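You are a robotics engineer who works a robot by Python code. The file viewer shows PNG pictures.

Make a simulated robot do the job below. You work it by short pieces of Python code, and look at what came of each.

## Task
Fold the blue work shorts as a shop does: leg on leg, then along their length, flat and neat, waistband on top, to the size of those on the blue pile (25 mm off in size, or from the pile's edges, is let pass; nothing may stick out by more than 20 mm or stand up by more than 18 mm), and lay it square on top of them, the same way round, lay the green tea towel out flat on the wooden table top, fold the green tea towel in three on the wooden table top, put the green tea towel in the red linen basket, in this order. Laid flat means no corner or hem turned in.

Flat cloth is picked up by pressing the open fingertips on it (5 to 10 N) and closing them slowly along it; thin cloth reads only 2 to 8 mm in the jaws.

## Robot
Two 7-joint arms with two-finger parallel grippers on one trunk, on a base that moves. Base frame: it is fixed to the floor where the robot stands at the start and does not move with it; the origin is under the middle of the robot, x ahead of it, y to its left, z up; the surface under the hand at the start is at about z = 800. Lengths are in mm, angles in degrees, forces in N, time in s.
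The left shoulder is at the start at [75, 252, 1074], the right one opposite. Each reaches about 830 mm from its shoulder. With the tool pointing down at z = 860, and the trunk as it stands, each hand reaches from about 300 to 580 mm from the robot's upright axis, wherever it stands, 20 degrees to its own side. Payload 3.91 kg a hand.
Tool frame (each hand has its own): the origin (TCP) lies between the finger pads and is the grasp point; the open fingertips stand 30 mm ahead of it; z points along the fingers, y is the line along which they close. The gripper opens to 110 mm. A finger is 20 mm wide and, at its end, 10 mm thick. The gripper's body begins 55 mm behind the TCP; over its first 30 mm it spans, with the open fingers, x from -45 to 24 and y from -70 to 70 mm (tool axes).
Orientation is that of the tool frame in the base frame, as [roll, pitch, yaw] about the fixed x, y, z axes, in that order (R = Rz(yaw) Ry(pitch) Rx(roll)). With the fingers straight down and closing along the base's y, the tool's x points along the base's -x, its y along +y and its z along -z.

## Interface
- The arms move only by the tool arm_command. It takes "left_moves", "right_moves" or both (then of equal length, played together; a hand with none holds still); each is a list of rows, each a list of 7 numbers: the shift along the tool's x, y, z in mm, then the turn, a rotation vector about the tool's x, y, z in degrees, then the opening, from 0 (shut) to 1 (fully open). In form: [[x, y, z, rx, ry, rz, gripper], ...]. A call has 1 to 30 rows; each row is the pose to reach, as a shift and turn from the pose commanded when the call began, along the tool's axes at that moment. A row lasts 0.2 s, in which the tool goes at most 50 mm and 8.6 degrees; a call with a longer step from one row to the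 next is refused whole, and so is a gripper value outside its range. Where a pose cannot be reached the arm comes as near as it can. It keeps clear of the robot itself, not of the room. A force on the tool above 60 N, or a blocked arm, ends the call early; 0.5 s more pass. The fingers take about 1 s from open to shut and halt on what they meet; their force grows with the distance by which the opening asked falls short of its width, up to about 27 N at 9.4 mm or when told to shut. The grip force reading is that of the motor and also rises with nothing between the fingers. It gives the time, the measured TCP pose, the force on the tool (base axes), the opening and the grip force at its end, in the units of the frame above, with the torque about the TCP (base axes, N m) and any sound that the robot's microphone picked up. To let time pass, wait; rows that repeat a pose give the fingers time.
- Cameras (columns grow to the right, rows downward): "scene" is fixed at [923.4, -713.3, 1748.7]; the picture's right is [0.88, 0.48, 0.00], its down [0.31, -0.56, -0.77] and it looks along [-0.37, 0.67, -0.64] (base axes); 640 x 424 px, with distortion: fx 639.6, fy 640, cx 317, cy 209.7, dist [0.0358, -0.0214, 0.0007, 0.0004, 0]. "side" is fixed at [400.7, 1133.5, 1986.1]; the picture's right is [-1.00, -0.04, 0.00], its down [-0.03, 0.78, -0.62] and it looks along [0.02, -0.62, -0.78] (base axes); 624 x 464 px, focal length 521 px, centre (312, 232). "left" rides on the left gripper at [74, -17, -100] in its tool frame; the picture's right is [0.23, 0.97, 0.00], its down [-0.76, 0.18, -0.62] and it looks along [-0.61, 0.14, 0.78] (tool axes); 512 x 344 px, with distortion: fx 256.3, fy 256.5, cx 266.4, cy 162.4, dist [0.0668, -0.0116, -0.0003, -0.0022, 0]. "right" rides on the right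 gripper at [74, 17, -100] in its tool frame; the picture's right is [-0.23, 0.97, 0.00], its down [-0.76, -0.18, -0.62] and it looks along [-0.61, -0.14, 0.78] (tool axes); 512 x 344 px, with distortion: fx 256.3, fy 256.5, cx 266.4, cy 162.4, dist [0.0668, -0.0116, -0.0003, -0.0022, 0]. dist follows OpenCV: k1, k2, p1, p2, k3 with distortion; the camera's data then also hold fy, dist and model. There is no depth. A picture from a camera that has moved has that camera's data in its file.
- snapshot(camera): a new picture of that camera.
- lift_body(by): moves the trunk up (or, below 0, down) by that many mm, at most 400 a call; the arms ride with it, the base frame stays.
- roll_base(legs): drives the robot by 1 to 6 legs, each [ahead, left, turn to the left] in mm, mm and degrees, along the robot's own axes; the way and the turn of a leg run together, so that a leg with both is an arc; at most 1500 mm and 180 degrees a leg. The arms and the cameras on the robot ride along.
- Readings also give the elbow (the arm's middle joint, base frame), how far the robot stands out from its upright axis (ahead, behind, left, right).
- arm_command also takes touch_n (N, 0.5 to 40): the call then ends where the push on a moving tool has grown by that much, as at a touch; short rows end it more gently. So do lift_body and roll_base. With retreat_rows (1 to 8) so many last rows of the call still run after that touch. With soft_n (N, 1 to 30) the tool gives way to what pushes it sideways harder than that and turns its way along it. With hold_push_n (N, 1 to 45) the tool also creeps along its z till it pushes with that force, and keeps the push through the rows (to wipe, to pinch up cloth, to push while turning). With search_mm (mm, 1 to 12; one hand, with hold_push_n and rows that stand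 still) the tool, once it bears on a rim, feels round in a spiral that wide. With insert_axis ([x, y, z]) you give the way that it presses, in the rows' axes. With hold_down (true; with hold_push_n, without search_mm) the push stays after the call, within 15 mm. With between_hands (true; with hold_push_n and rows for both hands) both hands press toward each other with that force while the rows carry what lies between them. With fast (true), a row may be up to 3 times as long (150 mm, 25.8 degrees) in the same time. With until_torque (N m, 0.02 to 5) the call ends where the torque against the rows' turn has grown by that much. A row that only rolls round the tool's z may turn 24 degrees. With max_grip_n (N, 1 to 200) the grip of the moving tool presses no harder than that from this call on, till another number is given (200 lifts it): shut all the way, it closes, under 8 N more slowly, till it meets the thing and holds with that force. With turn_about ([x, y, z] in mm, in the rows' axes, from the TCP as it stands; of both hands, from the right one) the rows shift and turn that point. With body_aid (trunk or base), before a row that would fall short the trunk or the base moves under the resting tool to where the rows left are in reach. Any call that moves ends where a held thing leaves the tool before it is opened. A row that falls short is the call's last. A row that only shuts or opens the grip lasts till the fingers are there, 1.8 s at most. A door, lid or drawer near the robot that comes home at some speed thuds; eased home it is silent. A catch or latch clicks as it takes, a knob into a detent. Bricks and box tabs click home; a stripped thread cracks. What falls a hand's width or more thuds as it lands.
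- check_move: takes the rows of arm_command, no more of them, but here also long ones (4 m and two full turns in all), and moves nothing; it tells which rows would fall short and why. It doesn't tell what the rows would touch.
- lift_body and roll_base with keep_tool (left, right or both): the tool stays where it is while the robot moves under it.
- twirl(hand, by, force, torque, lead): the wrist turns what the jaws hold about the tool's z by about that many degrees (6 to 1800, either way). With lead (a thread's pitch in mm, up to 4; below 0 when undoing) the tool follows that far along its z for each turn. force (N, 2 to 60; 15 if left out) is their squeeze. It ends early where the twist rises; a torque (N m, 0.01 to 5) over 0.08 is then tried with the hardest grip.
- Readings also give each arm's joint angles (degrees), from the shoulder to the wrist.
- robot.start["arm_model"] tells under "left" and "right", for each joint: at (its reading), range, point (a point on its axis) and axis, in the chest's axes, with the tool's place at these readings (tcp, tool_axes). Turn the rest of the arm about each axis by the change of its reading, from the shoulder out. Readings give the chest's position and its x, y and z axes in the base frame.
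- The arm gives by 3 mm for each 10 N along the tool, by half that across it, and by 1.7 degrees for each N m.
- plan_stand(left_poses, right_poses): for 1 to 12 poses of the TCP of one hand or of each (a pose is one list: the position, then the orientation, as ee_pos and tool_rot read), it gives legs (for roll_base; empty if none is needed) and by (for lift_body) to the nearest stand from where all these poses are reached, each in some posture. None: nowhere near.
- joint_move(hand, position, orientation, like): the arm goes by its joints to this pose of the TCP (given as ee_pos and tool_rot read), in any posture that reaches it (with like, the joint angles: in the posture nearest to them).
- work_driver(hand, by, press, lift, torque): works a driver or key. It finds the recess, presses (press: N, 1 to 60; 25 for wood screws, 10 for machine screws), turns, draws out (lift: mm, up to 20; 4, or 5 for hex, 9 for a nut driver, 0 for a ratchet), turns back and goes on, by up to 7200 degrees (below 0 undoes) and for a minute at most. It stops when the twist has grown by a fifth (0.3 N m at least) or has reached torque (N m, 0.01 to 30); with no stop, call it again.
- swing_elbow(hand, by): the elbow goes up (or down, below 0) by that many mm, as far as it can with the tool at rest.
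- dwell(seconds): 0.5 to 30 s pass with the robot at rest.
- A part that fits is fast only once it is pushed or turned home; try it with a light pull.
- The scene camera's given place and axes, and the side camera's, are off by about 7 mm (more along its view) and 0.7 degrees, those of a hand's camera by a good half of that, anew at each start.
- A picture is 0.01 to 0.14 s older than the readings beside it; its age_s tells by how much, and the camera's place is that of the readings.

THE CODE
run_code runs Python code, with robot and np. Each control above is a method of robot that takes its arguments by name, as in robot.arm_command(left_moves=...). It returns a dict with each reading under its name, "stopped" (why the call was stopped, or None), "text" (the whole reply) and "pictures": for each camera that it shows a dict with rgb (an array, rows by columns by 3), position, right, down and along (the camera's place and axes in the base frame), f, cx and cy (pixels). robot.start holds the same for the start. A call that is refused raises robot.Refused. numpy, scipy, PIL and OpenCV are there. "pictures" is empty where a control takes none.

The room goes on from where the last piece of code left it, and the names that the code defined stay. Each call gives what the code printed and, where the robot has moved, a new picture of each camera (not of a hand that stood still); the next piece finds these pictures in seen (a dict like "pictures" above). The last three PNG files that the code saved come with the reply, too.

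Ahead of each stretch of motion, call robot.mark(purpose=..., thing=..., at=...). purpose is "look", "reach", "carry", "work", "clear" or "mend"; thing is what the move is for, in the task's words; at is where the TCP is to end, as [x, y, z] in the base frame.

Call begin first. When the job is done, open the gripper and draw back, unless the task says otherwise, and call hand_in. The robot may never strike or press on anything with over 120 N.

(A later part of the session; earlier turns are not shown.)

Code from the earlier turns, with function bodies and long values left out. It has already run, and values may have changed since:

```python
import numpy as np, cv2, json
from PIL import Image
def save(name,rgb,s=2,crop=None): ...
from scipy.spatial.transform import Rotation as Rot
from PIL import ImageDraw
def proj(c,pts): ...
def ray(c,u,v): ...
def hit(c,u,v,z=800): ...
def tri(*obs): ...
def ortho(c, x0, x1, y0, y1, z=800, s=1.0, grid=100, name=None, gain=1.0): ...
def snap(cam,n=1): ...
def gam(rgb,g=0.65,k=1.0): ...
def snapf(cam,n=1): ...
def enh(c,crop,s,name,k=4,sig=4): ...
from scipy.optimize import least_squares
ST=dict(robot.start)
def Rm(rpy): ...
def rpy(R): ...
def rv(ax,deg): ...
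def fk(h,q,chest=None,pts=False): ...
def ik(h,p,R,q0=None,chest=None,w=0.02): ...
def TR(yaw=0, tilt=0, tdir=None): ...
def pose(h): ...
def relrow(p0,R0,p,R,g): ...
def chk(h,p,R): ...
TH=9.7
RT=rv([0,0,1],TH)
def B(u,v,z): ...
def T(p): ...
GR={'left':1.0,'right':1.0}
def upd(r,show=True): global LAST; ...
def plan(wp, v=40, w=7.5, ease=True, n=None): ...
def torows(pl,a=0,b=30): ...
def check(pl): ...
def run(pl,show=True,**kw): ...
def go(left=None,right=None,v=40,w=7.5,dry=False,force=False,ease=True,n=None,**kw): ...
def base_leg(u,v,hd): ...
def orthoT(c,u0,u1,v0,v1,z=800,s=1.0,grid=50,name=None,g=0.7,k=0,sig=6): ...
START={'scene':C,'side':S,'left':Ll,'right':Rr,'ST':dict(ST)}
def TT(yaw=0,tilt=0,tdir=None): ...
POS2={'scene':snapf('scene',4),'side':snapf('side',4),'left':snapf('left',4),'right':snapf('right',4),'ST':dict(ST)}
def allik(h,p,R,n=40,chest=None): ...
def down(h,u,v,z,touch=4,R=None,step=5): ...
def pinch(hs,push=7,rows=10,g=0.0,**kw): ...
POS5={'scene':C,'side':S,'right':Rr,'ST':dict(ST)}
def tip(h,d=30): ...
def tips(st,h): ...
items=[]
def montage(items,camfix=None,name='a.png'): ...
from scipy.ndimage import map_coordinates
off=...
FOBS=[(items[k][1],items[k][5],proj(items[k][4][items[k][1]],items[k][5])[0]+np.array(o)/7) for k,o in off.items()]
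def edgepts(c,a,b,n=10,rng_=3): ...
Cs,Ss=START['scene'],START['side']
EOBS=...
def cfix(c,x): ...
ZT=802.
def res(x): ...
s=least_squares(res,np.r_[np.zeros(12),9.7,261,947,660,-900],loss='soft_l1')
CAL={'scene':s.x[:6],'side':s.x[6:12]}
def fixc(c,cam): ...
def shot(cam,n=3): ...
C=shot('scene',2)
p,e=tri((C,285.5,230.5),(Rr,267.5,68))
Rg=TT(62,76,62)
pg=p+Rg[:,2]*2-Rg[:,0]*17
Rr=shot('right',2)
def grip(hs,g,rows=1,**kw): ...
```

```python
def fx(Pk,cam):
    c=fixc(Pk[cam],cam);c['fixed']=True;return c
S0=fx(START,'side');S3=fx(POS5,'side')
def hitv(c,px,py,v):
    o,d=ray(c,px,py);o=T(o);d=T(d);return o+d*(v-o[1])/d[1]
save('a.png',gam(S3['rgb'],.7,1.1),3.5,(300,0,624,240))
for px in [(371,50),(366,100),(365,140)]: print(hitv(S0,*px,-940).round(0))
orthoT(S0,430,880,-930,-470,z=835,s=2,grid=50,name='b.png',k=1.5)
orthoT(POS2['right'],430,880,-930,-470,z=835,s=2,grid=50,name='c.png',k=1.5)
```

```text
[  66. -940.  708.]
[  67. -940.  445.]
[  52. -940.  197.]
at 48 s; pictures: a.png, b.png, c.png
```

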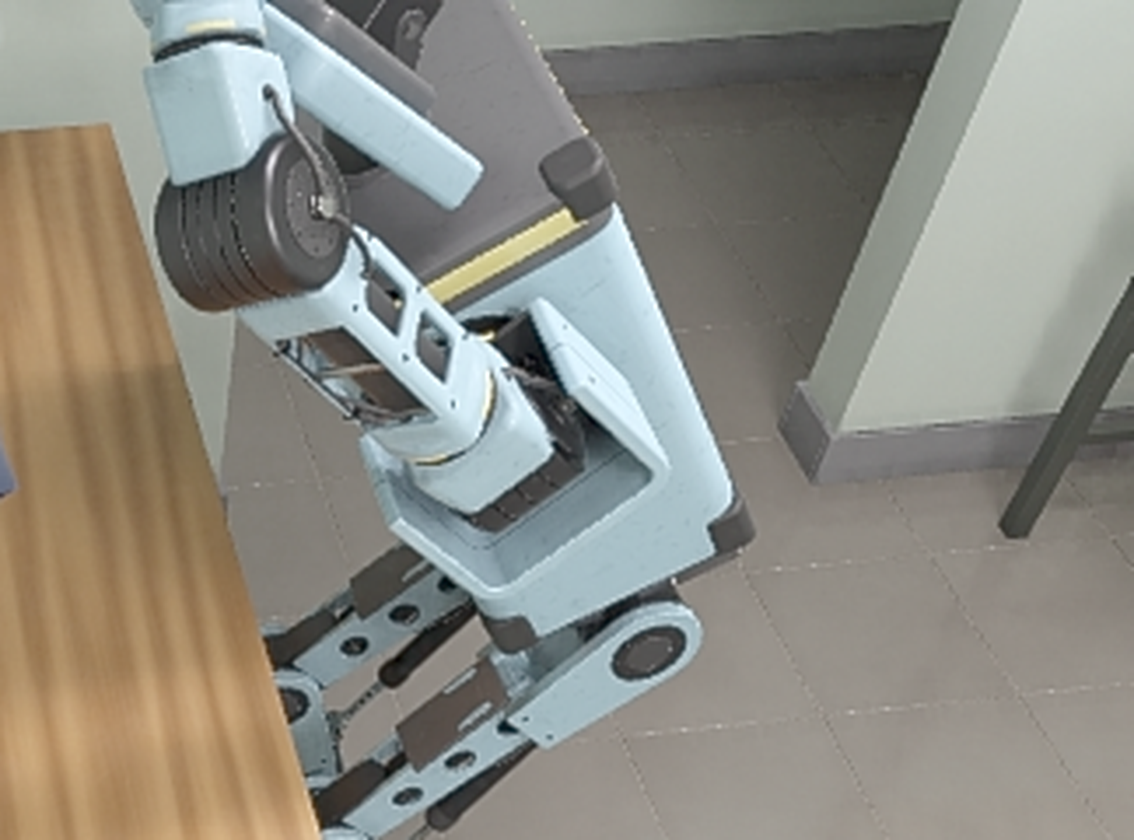

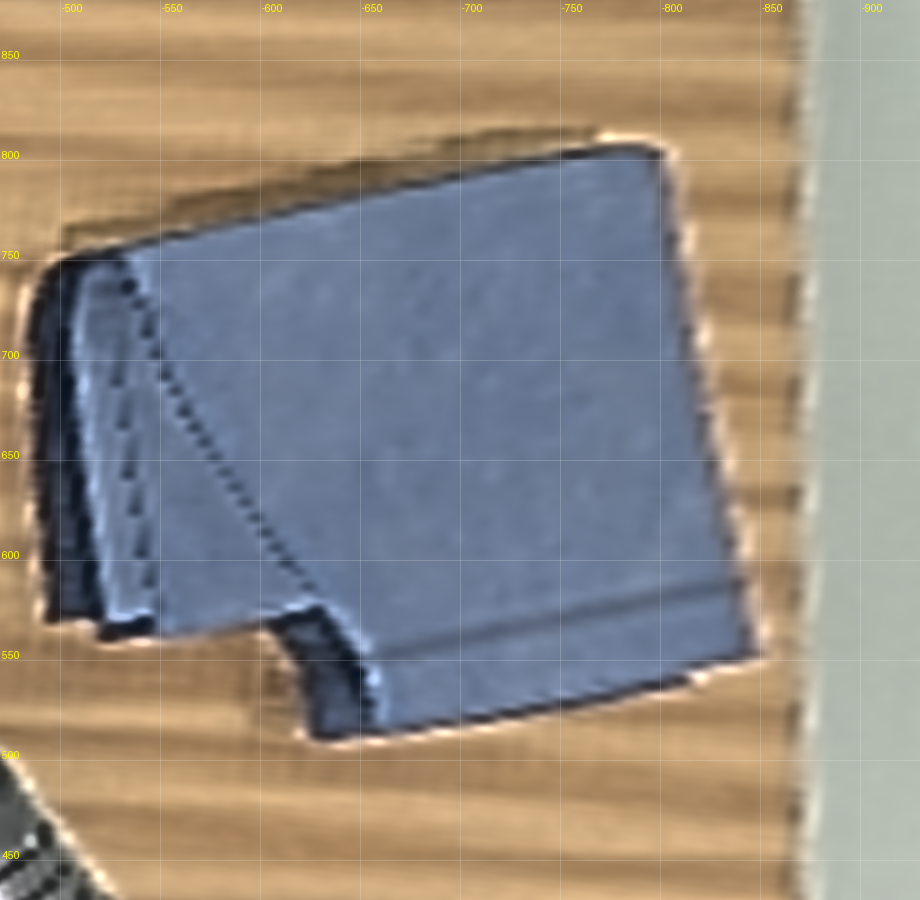

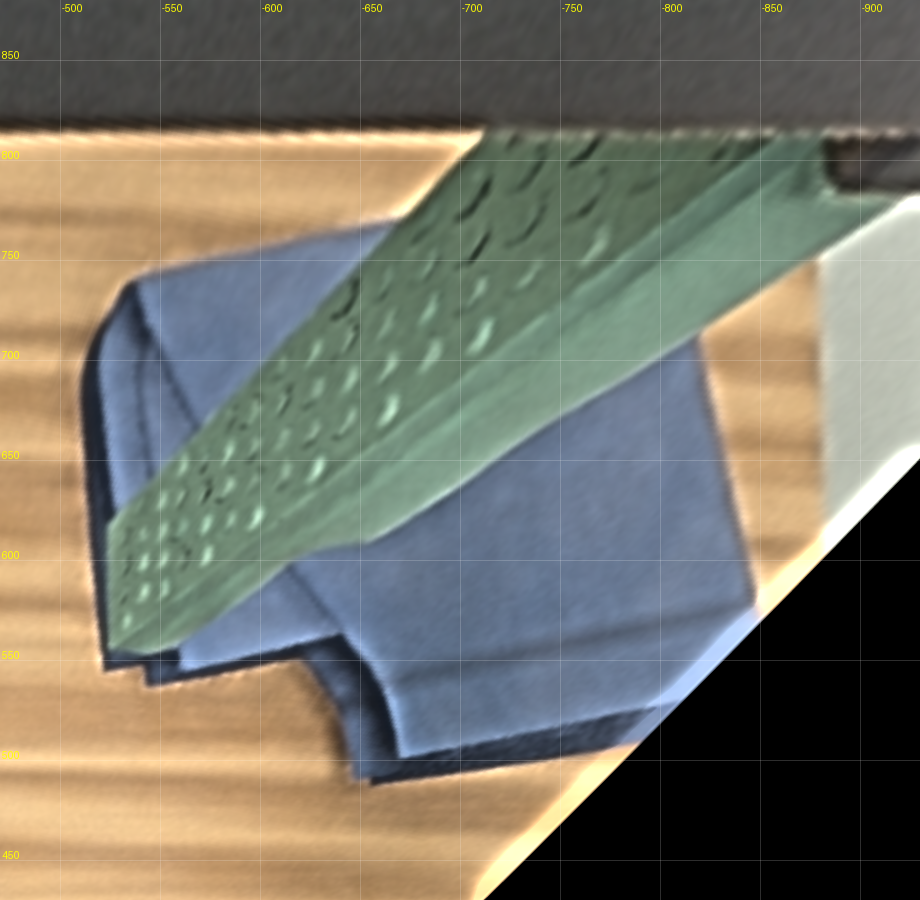

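```python
def at(u,v,z,R,d=25): return B(u,v,z)-R[:,2]*d     # TCP for a fingertip-pad point
RL=TT(-90,55,0);RRt=TT(90,55,0)
RLm=TT(-90,68,0)
from scipy.spatial.transform import Slerp
def mid(Ra,Rb,t=.5): return Slerp([0,1],Rot.from_matrix([Ra,Rb]))(t).as_matrix()
RRm=mid(pose('right')[1],RRt)
Lw=[(at(570,-110,1460,RLm),RLm,None),(at(575,-70,1360,RL),RL,None)]
Rw=[(at(560,-365,1265,RRm),RRm,None),(at(575,-405,1360,RRt),RRt,None)]
pl=go(left=Lw,right=Rw,v=25,w=6,dry=True)
print([round(np.linalg.norm(a[0]+a[1][:,2]*25-b[0]-b[1][:,2]*25)) for a,b in zip(pl['left'],pl['right'])])
robot.mark(purpose='work',thing='blue work shorts',at=Rw[-1][0].tolist())
go(left=Lw,right=Rw,v=25,w=6);
```

```text
rows 16 CHECK: every row is in reach
[326, 324, 322, 322, 322, 323, 322, 321, 319, 318, 318, 320, 323, 328, 333, 335]
t=52.2 stop=None
  l uvz=[ 554.7  -70.9 1374.2] rot=[125.2, 0.1, 99.2] F=[0.2, -2.3, -3.1] gap=3.1 gf=27.0 q=[153, 24, -54, 85, 64, -112, -41]
  r uvz=[ 555.6 -404.  1374.5] rot=[-125.2, 0.0, -80.0] F=[-1.0, 3.3, -1.5] gap=3.4 gf=27.2 q=[164, 30, -72, 85, 78, -100, -38]
   left joints allow a turn about the tool's z of: [130.0, -210.0] | right joints allow a turn about the tool's z of: [210.0, -130.0]
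at 52 s; pictures: scene, right, left, side
```

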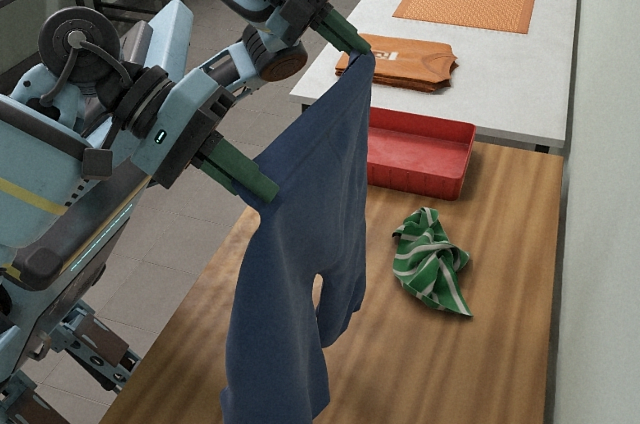

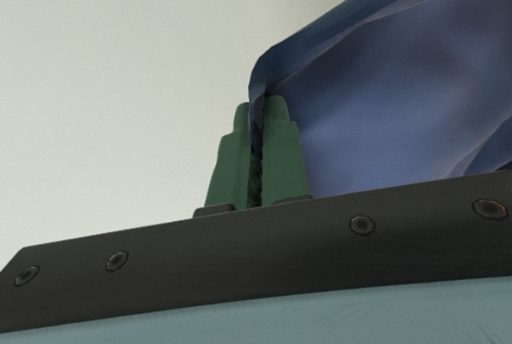

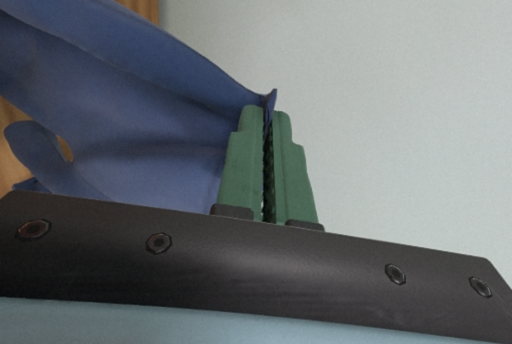

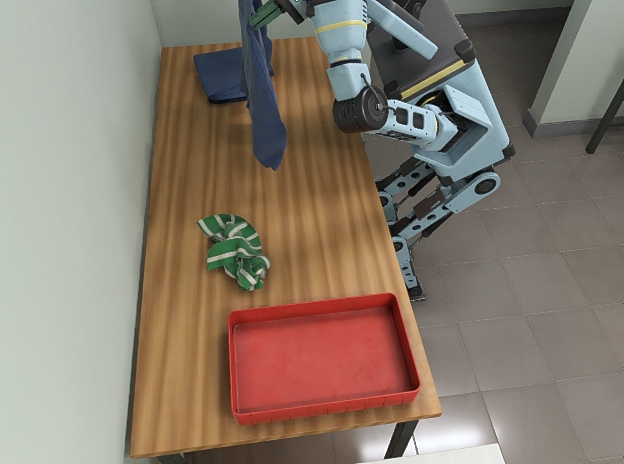

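```python
def orthoV(c,u,v0,v1,z0,z1,s=1.0,name=None):
    W=int((v1-v0)*s);H=int((z1-z0)*s)
    VV,ZZ=np.meshgrid(v1-(np.arange(W)+.5)/s,z1-(np.arange(H)+.5)/s)
    uv=proj(c,np.stack([np.full(VV.size,u),VV.ravel(),ZZ.ravel()],1)@RT.T).astype(np.float32)
    im=cv2.remap(np.asarray(c['rgb']),uv[:,0].reshape(H,W),uv[:,1].reshape(H,W),cv2.INTER_CUBIC)
    I=Image.fromarray(gam(im,.6,1.2));D=ImageDraw.Draw(I,'RGBA')
    for x in range(int(np.ceil(z0/50))*50,int(z1)+1,50): r=(z1-x)*s; D.line([(0,r),(W,r)],fill=(255,255,255,45)); D.text((2,r-11),str(x),fill=(255,255,0,255))
    for y in range(int(np.ceil(v0/50))*50,int(v1)+1,50): r=(v1-y)*s; D.line([(r,0),(r,H)],fill=(255,255,255,45)); D.text((r+2,2),str(y),fill=(255,255,0,255))
    I.save(name)
C=shot('scene',2);S=shot('side',2)
orthoV(C,585,-560,100,780,1420,1.2,'a.png')
save('b.png',gam(S['rgb'],.6,1.2),5,(215,0,320,180))
orthoT(fx(POS5,'side'),200,960,-940,420,z=805,s=1,grid=100,name='c.png')
```

```text
at 56 s; pictures: a.png, b.png, c.png
```

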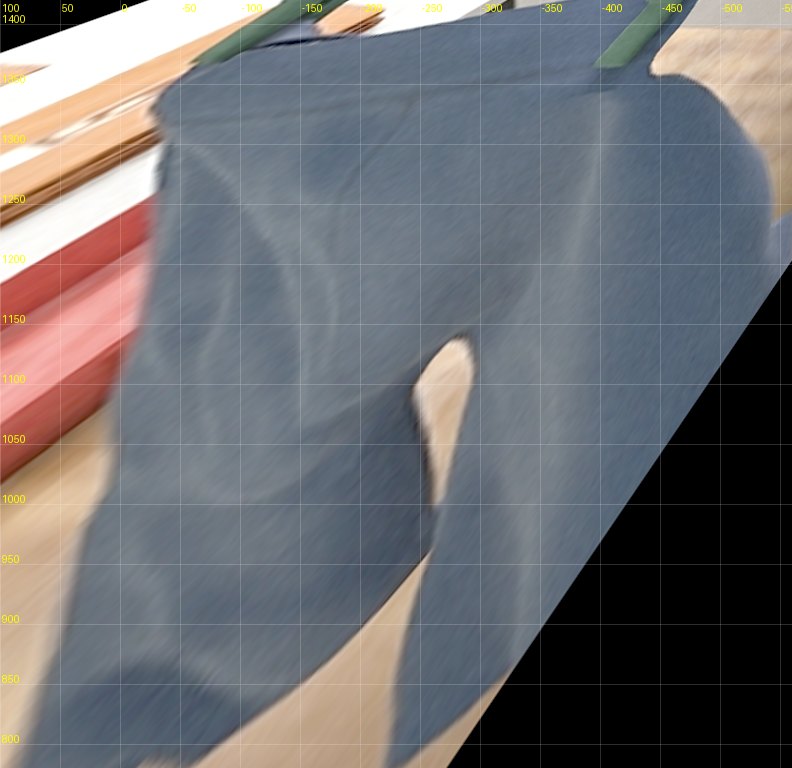

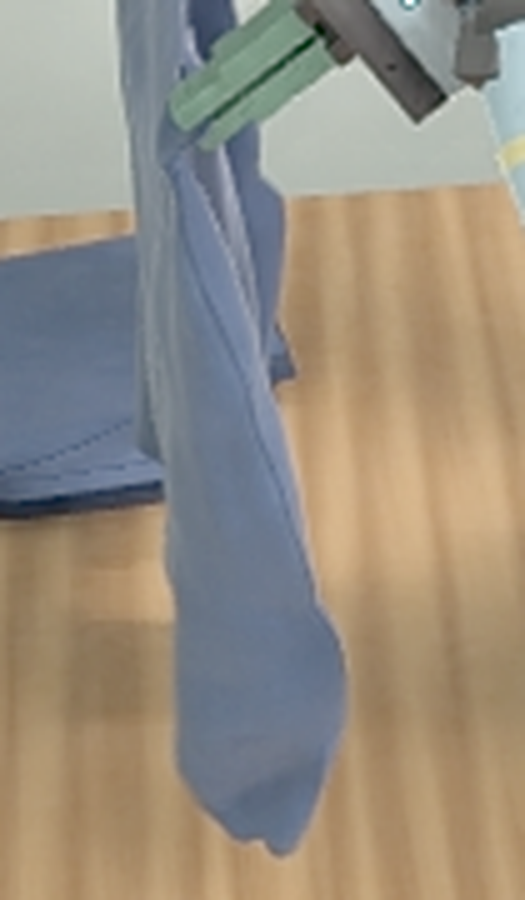

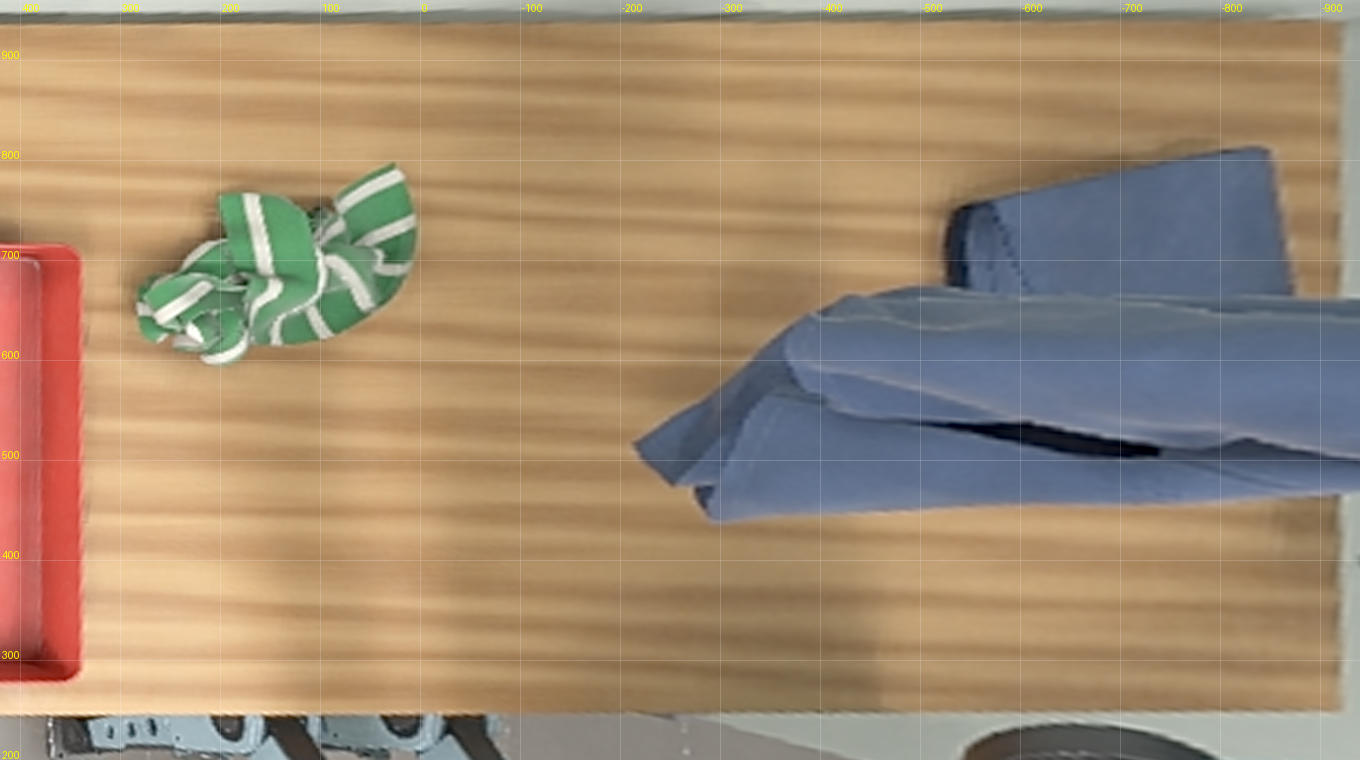

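```python
PH=12.;a_=np.array([np.cos(np.radians(PH)),np.sin(np.radians(PH))]);n_=np.array([-a_[1],a_[0]])
Wf=np.array([262.,-357.])
def two(s,z,tilt,ph=PH,half=167,tl=None):
    c=Wf+a_*s;nn=np.array([-np.sin(np.radians(ph)),np.cos(np.radians(ph))])
    Rl=TT(-90+ph,tilt if tl is None else tl,ph);Rr_=TT(90+ph,tilt,ph)
    return (at(*(c+nn*half),z,Rl),Rl,None),(at(*(c-nn*half),z,Rr_),Rr_,None)
w1=[two(570,1358,82,ph=8)]
w2=[two(515,1292,78,ph=10),two(300,1052,55)]
for w in (w1,w1+w2): go(left=[x[0] for x in w],right=[x[1] for x in w],dry=True)
robot.mark(purpose='work',thing='blue work shorts',at=w2[-1][1][0].tolist())
go(left=[x[0] for x in w1],right=[x[1] for x in w1],v=25,w=5);
```

```text
rows 8 CHECK: every row is in reach
rows 19 CHECK: every row is in reach
t=62.2 stop=None
  l uvz=[ 771.4  -77.8 1361.2] rot=[98.3, -0.3, 107.5] F=[0.7, -4.1, -4.2] gap=3.1 gf=27.1 q=[144, 14, -67, 58, 32, -70, -42]
  r uvz=[ 817.3 -405.9 1361.4] rot=[-98.1, -0.5, -72.1] F=[-2.4, 5.8, -1.3] gap=3.4 gf=26.6 q=[145, 14, -71, 43, 56, -48, -64]
   left joints allow a turn about the tool's z of: [140.0, -250.0] | right joints allow a turn about the tool's z of: [270.0, -110.0]
at 62 s; pictures: scene, right, left, side
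```

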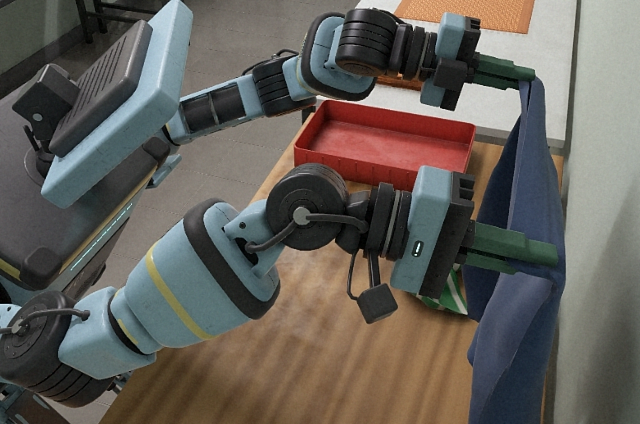

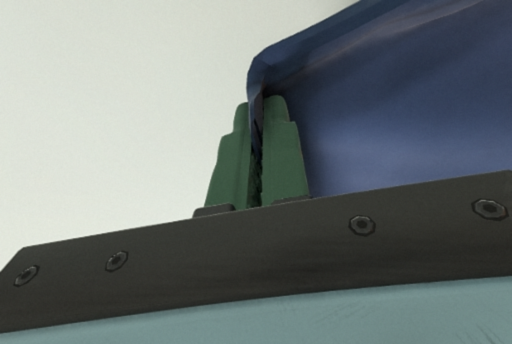

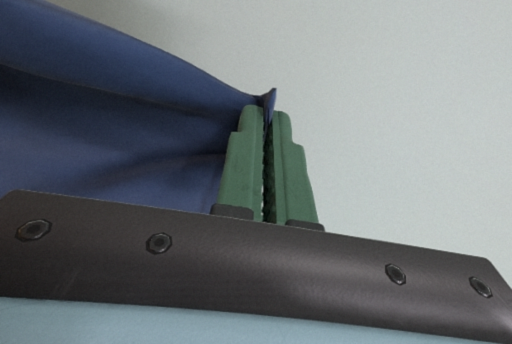

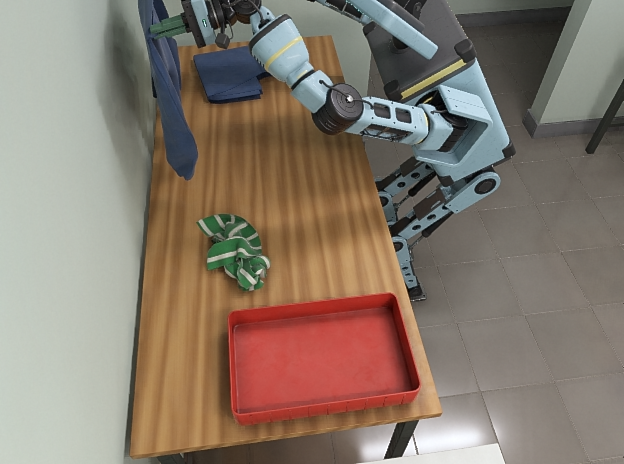

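```python
S=shot('side',1)
for z in(810,850,890,930): print(z,T(hit(S,187,180,z)).round(0))
w2=[two(520,1298,78,ph=10,half=164),two(300,1058,55,half=164)]
go(left=[x[0] for x in w2],right=[x[1] for x in w2],v=22,w=5);
S=shot('side',2);C=shot('scene',2)
save('a.png',gam(S['rgb'],.6,1.2),4.5,(150,20,340,230))
```

```text
810 [ 824. -145.  810.]
850 [ 816. -104.  850.]
890 [808. -63. 890.]
930 [800. -22. 930.]
t=70.4 stop=None
  l uvz=[ 503.9 -138.1 1072.2] rot=[124.6, 0.2, 112.1] F=[0.0, 0.6, -2.1] gap=3.1 gf=27.3 q=[148, 26, -93, 129, 63, -104, 21]
  r uvz=[ 570.3 -458.9 1072.6] rot=[-124.7, 0.5, -68.7] F=[-0.3, 0.1, -0.4] gap=3.4 gf=27.0 q=[128, 60, -76, 128, 58, -73, -30]
   left joints allow a turn about the tool's z of: [200.0, -150.0] | right joints allow a turn about the tool's z of: [240.0, -150.0]
at 71 s; pictures: scene, right, left, side, a.png
```

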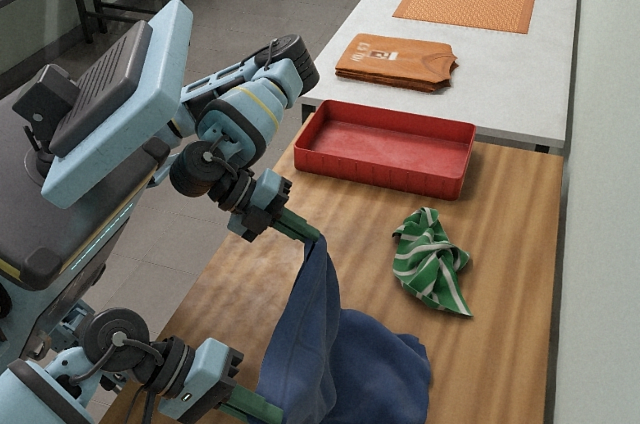

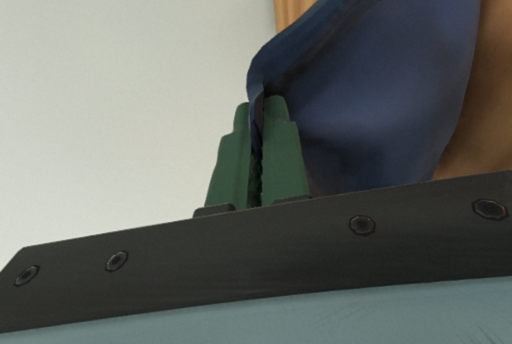

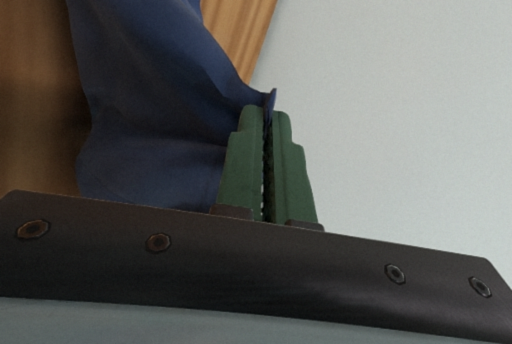

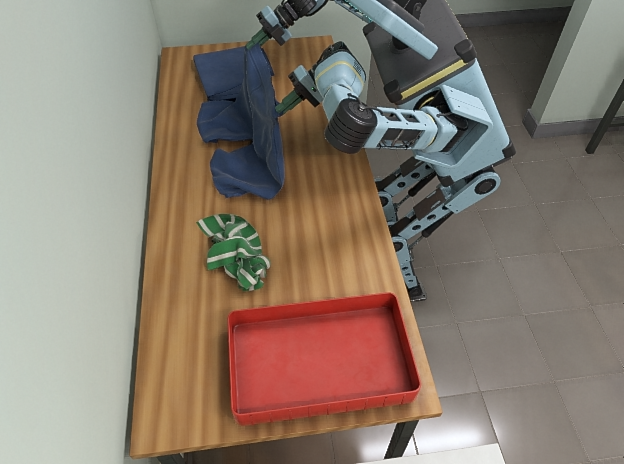

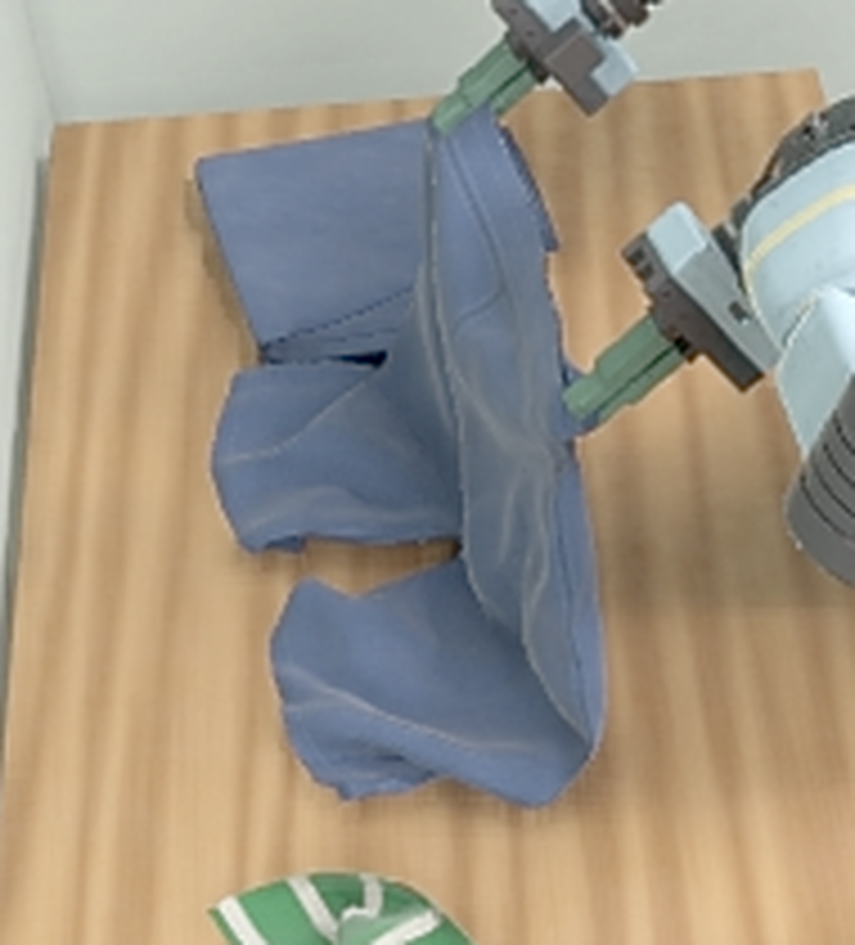

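```python
r=robot.snapshot(camera='side');upd(r)
S=shot('side',3);C=shot('scene',3)
orthoT(S,200,960,-700,200,z=812,s=1.2,grid=100,name='a.png',k=1)
orthoT(C,200,960,-700,200,z=812,s=1.2,grid=100,name='b.png',k=1)
print(ST['robot x, y, heading'],ST['chest position'],GR)
```

```text
t=70.4 stop=None
  l uvz=[ 503.9 -138.1 1072.2] rot=[124.6, 0.2, 112.1] F=[0.0, 0.6, -2.1] gap=3.1 gf=27.3 q=[148, 26, -93, 129, 63, -104, 21]
  r uvz=[ 570.3 -458.9 1072.6] rot=[-124.7, 0.5, -68.7] F=[-0.3, 0.1, -0.4] gap=3.4 gf=27.0 q=[128, 60, -76, 128, 58, -73, -30]
   taken
[64.1, -227.3, 9.6] [122.3, -216.9, 1084.9] {'left': 0.0, 'right': 0.0}
at 71 s; pictures: a.png, b.png
```

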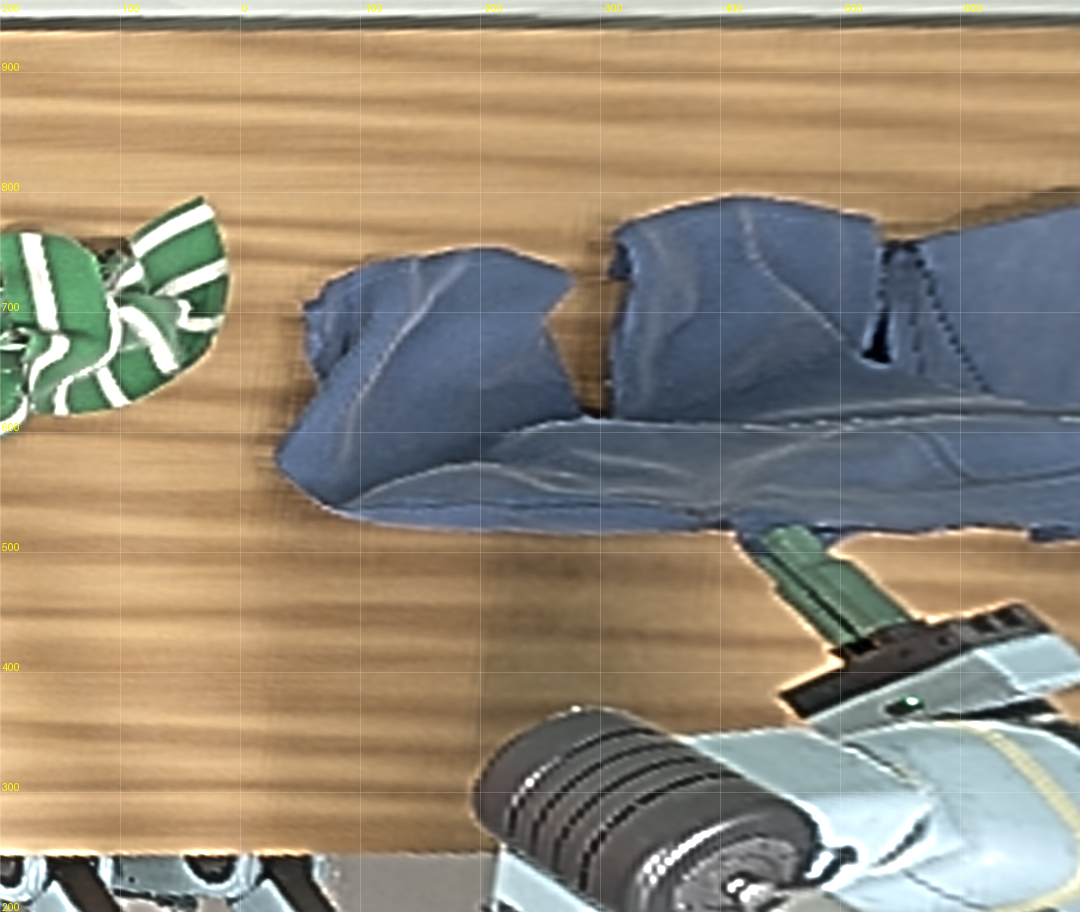

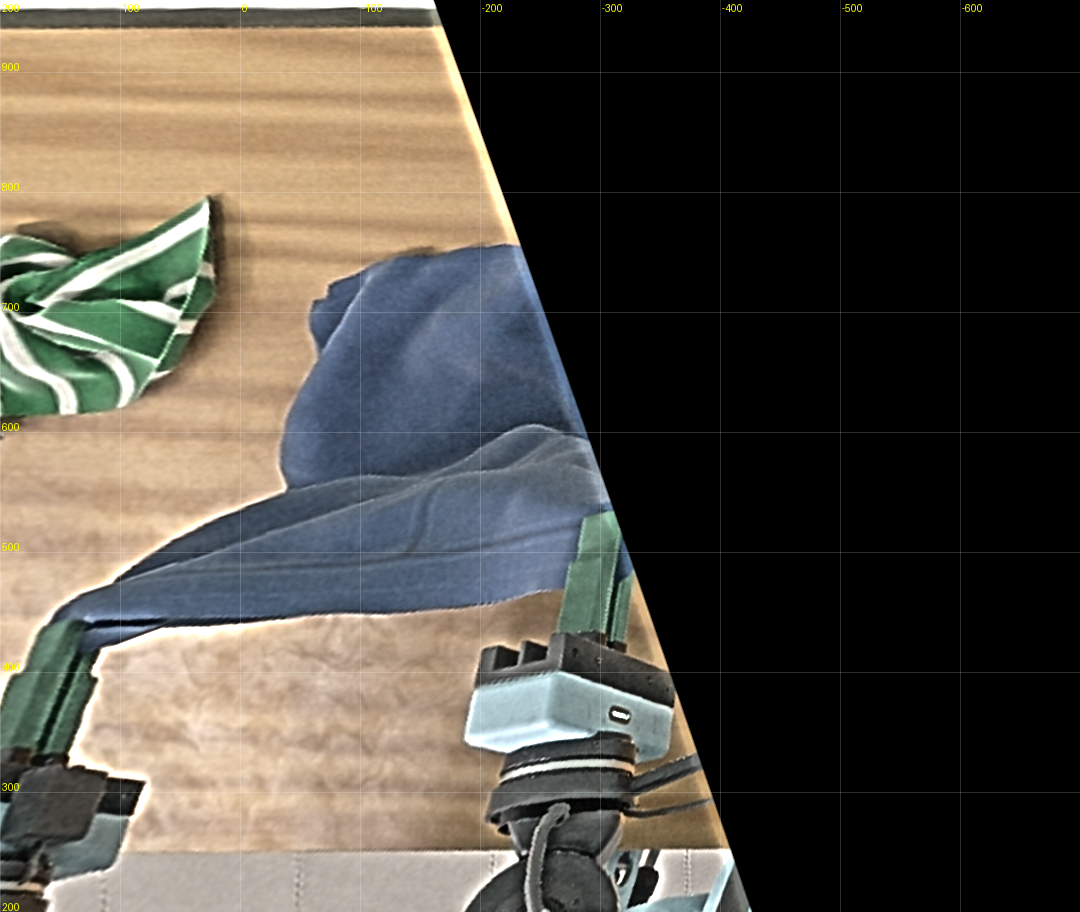

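```python
robot.mark(purpose='work',thing='blue work shorts',at=B(285,-480,838).tolist())
upd(robot.roll_base(legs=[[-165,0,0]]))
print(T(np.r_[ST['robot x, y, heading'][:2],0]),ST['robot x, y, heading'][2]-TH,T(tip('left',25)),T(tip('right',25)))
Wf=np.array([255.,-315.])
w3=[two(55,915,30,ph=11,half=165),two(0,820,15,ph=10,half=166,tl=8)]
pl=go(left=[x[0] for x in w3],right=[x[1] for x in w3],v=22,w=5,dry=True)
```

```text
t=72.7 stop=None
  l uvz=[ 337.7 -138.4 1072.6] rot=[124.6, 0.2, 112.1] F=[-0.1, 1.1, -2.2] gap=3.1 gf=26.9 q=[148, 26, -93, 129, 63, -104, 21]
  r uvz=[ 404.1 -458.4 1072.7] rot=[-124.7, 0.5, -68.6] F=[-0.9, 0.3, -0.5] gap=3.4 gf=26.8 q=[128, 60, -76, 128, 58, -73, -30]
[-138.76841317 -237.31173065    0.        ] 0.10000000000000142 [ 357.82167274 -134.008829   1058.40399286] [ 424.23571563 -454.15691569 1058.46855382]
rows 14 CHECK: every row is in reach
at 73 s; pictures: scene, right, left, side
```

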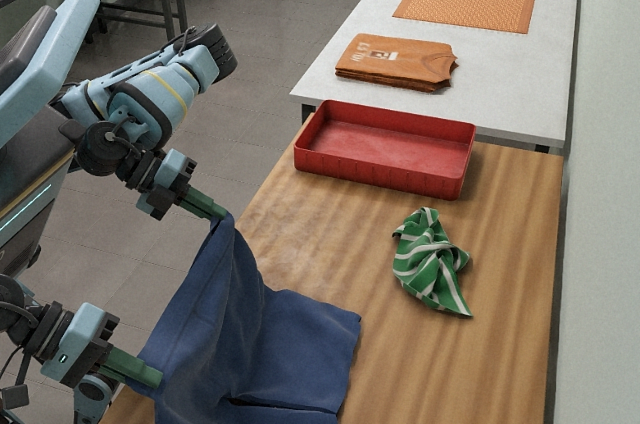

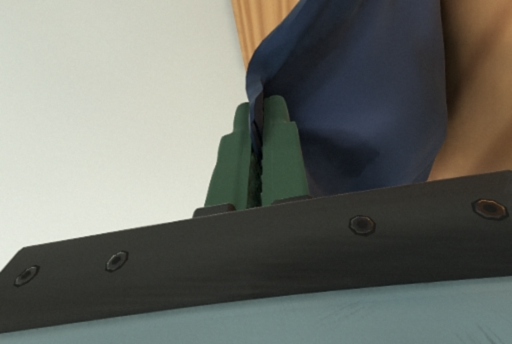

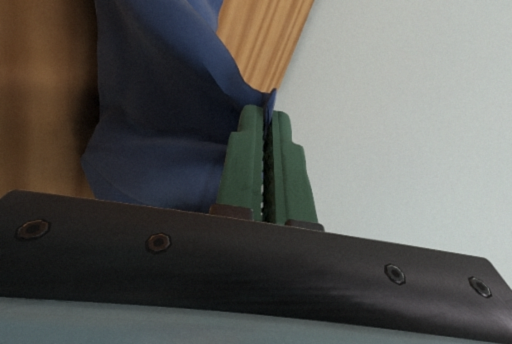

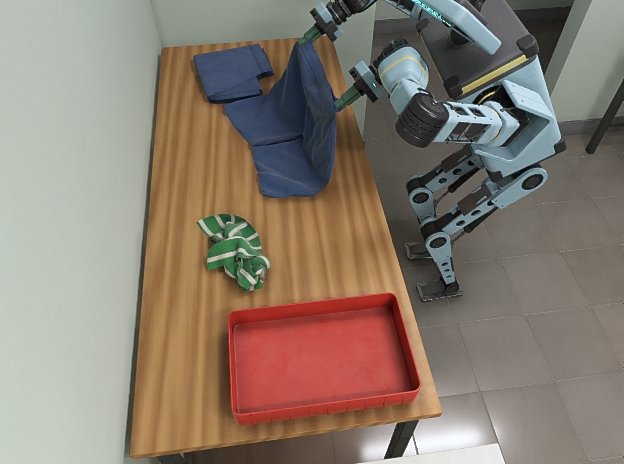

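```python
go(left=[x[0] for x in w3],right=[x[1] for x in w3],v=22,w=5)
S=shot('side',3);C=shot('scene',3)
orthoT(S,150,860,-700,150,z=810,s=1.3,grid=100,name='a.png',k=1)
orthoT(C,150,860,-700,150,z=810,s=1.3,grid=100,name='b.png',k=1)
```

```text
t=76.8 stop=None
  l uvz=[ 222.5 -151.3  845.9] rot=[171.8, 0.2, 109.8] F=[0.3, -0.2, 0.3] gap=3.1 gf=26.9 q=[123, 28, -99, 132, 77, -86, 25]
  r uvz=[ 277.1 -479.2  844.3] rot=[-165.1, -0.2, -70.1] F=[-0.2, 0.8, 0.6] gap=3.4 gf=27.5 q=[112, 63, -89, 136, 68, -81, -26]
   left joints allow a turn about the tool's z of: [200.0, -150.0] | right joints allow a turn about the tool's z of: [200.0, -150.0]
at 77 s; pictures: scene, right, left, side, a.png, b.png
```

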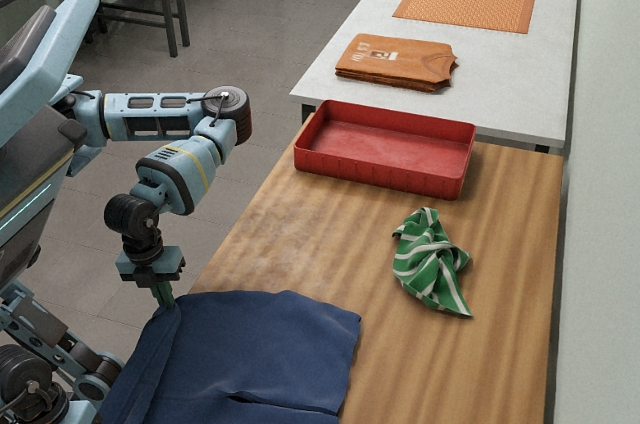

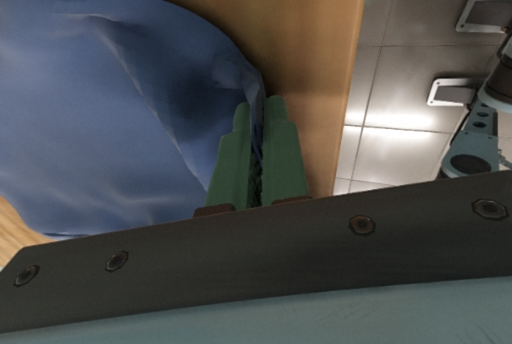

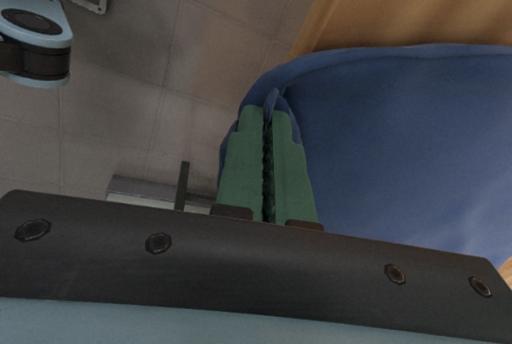

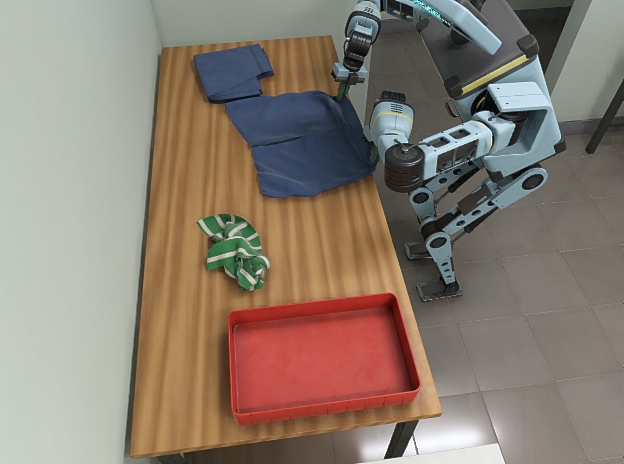

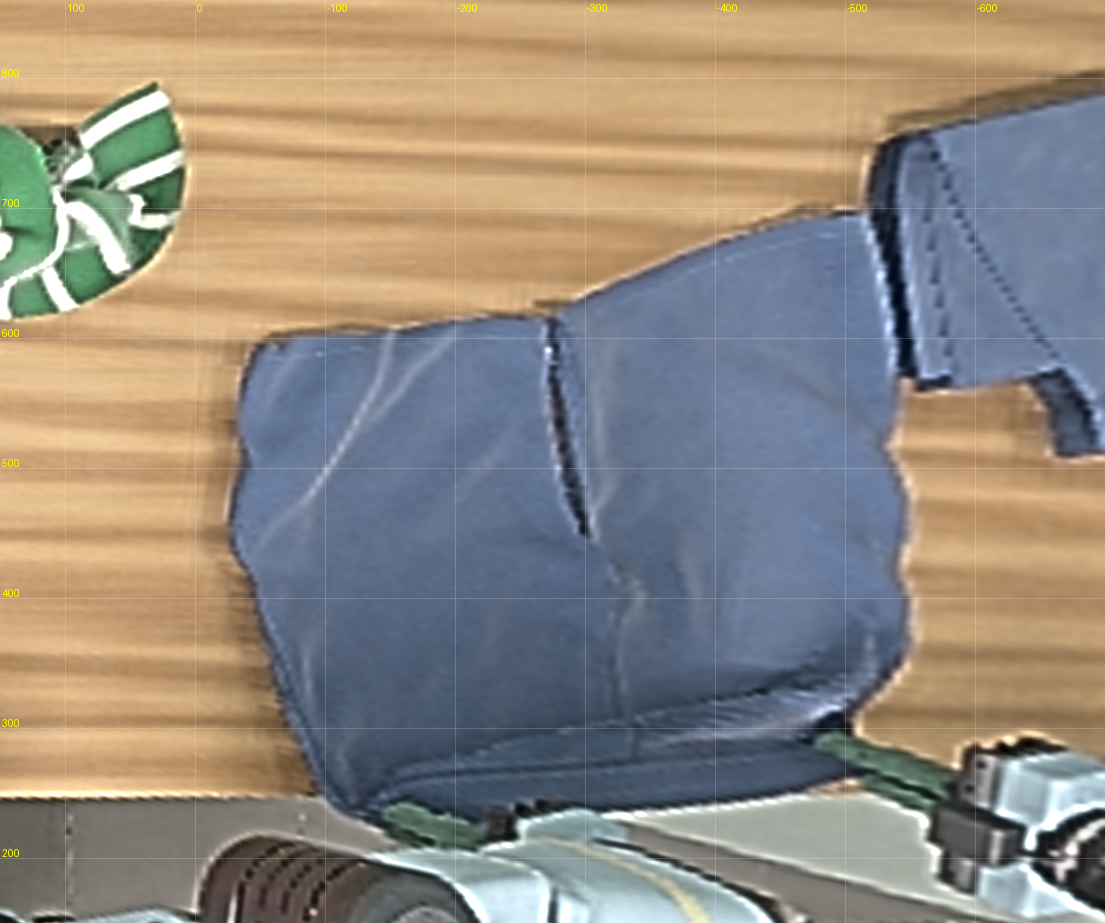

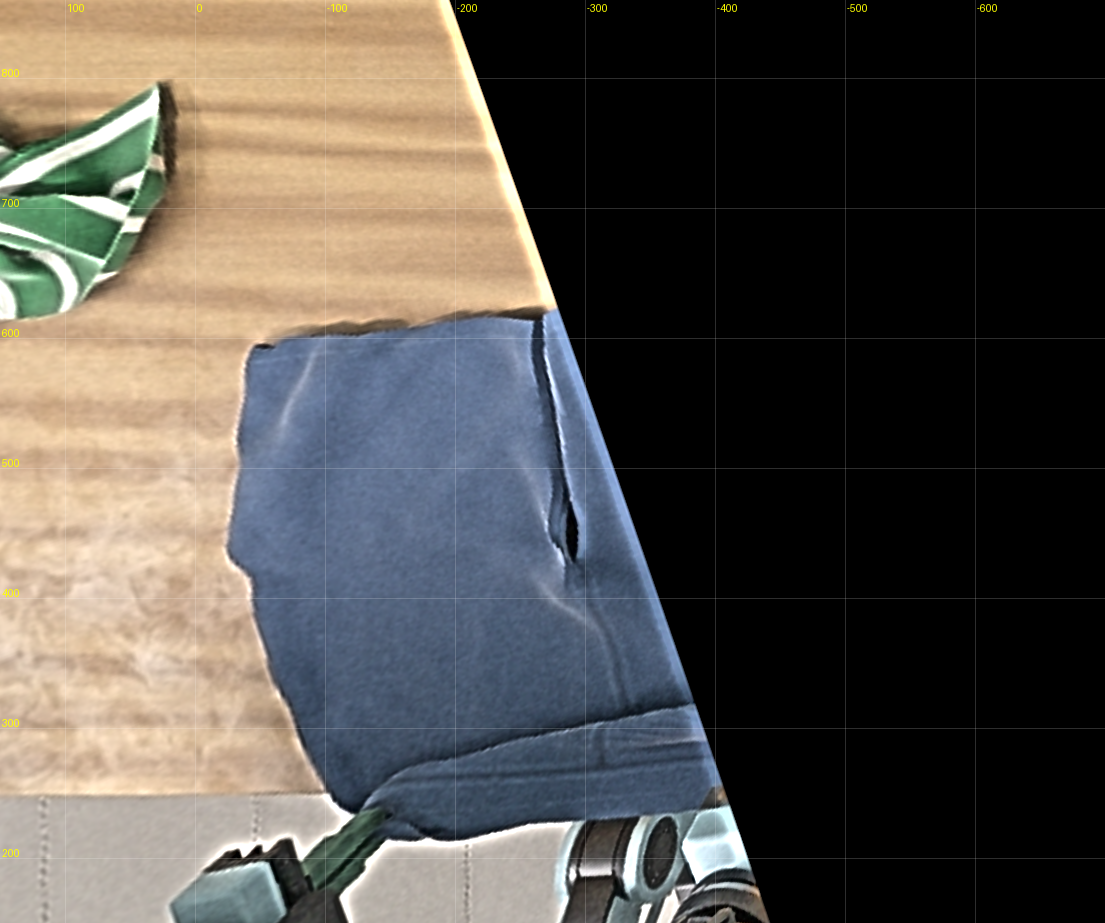

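```python
w4=[two(-70,820,-3,ph=10,half=166,tl=-8)]
go(left=[x[0] for x in w4],right=[x[1] for x in w4],v=18,w=4)
S=shot('side',3);C=shot('scene',3)
orthoT(S,100,810,-700,150,z=810,s=1.3,grid=100,name='a.png',k=1)
orthoT(C,100,810,-700,150,z=810,s=1.3,grid=100,name='b.png',k=1)
```

```text
t=78.7 stop=None
  l uvz=[ 161.3 -166.1  844.6] rot=[-171.8, -0.2, 109.8] F=[0.6, -0.5, -0.1] gap=3.1 gf=26.7 q=[118, 27, -95, 133, 90, -84, 26]
  r uvz=[ 217.1 -492.9  845. ] rot=[177.0, 0.2, -70.5] F=[0.6, 0.8, 0.4] gap=3.4 gf=27.2 q=[114, 65, -90, 136, 85, -89, -28]
   left joints allow a turn about the tool's z of: [190.0, -140.0] | right joints allow a turn about the tool's z of: [200.0, -140.0]
at 79 s; pictures: scene, right, left, side, a.png, b.png
```

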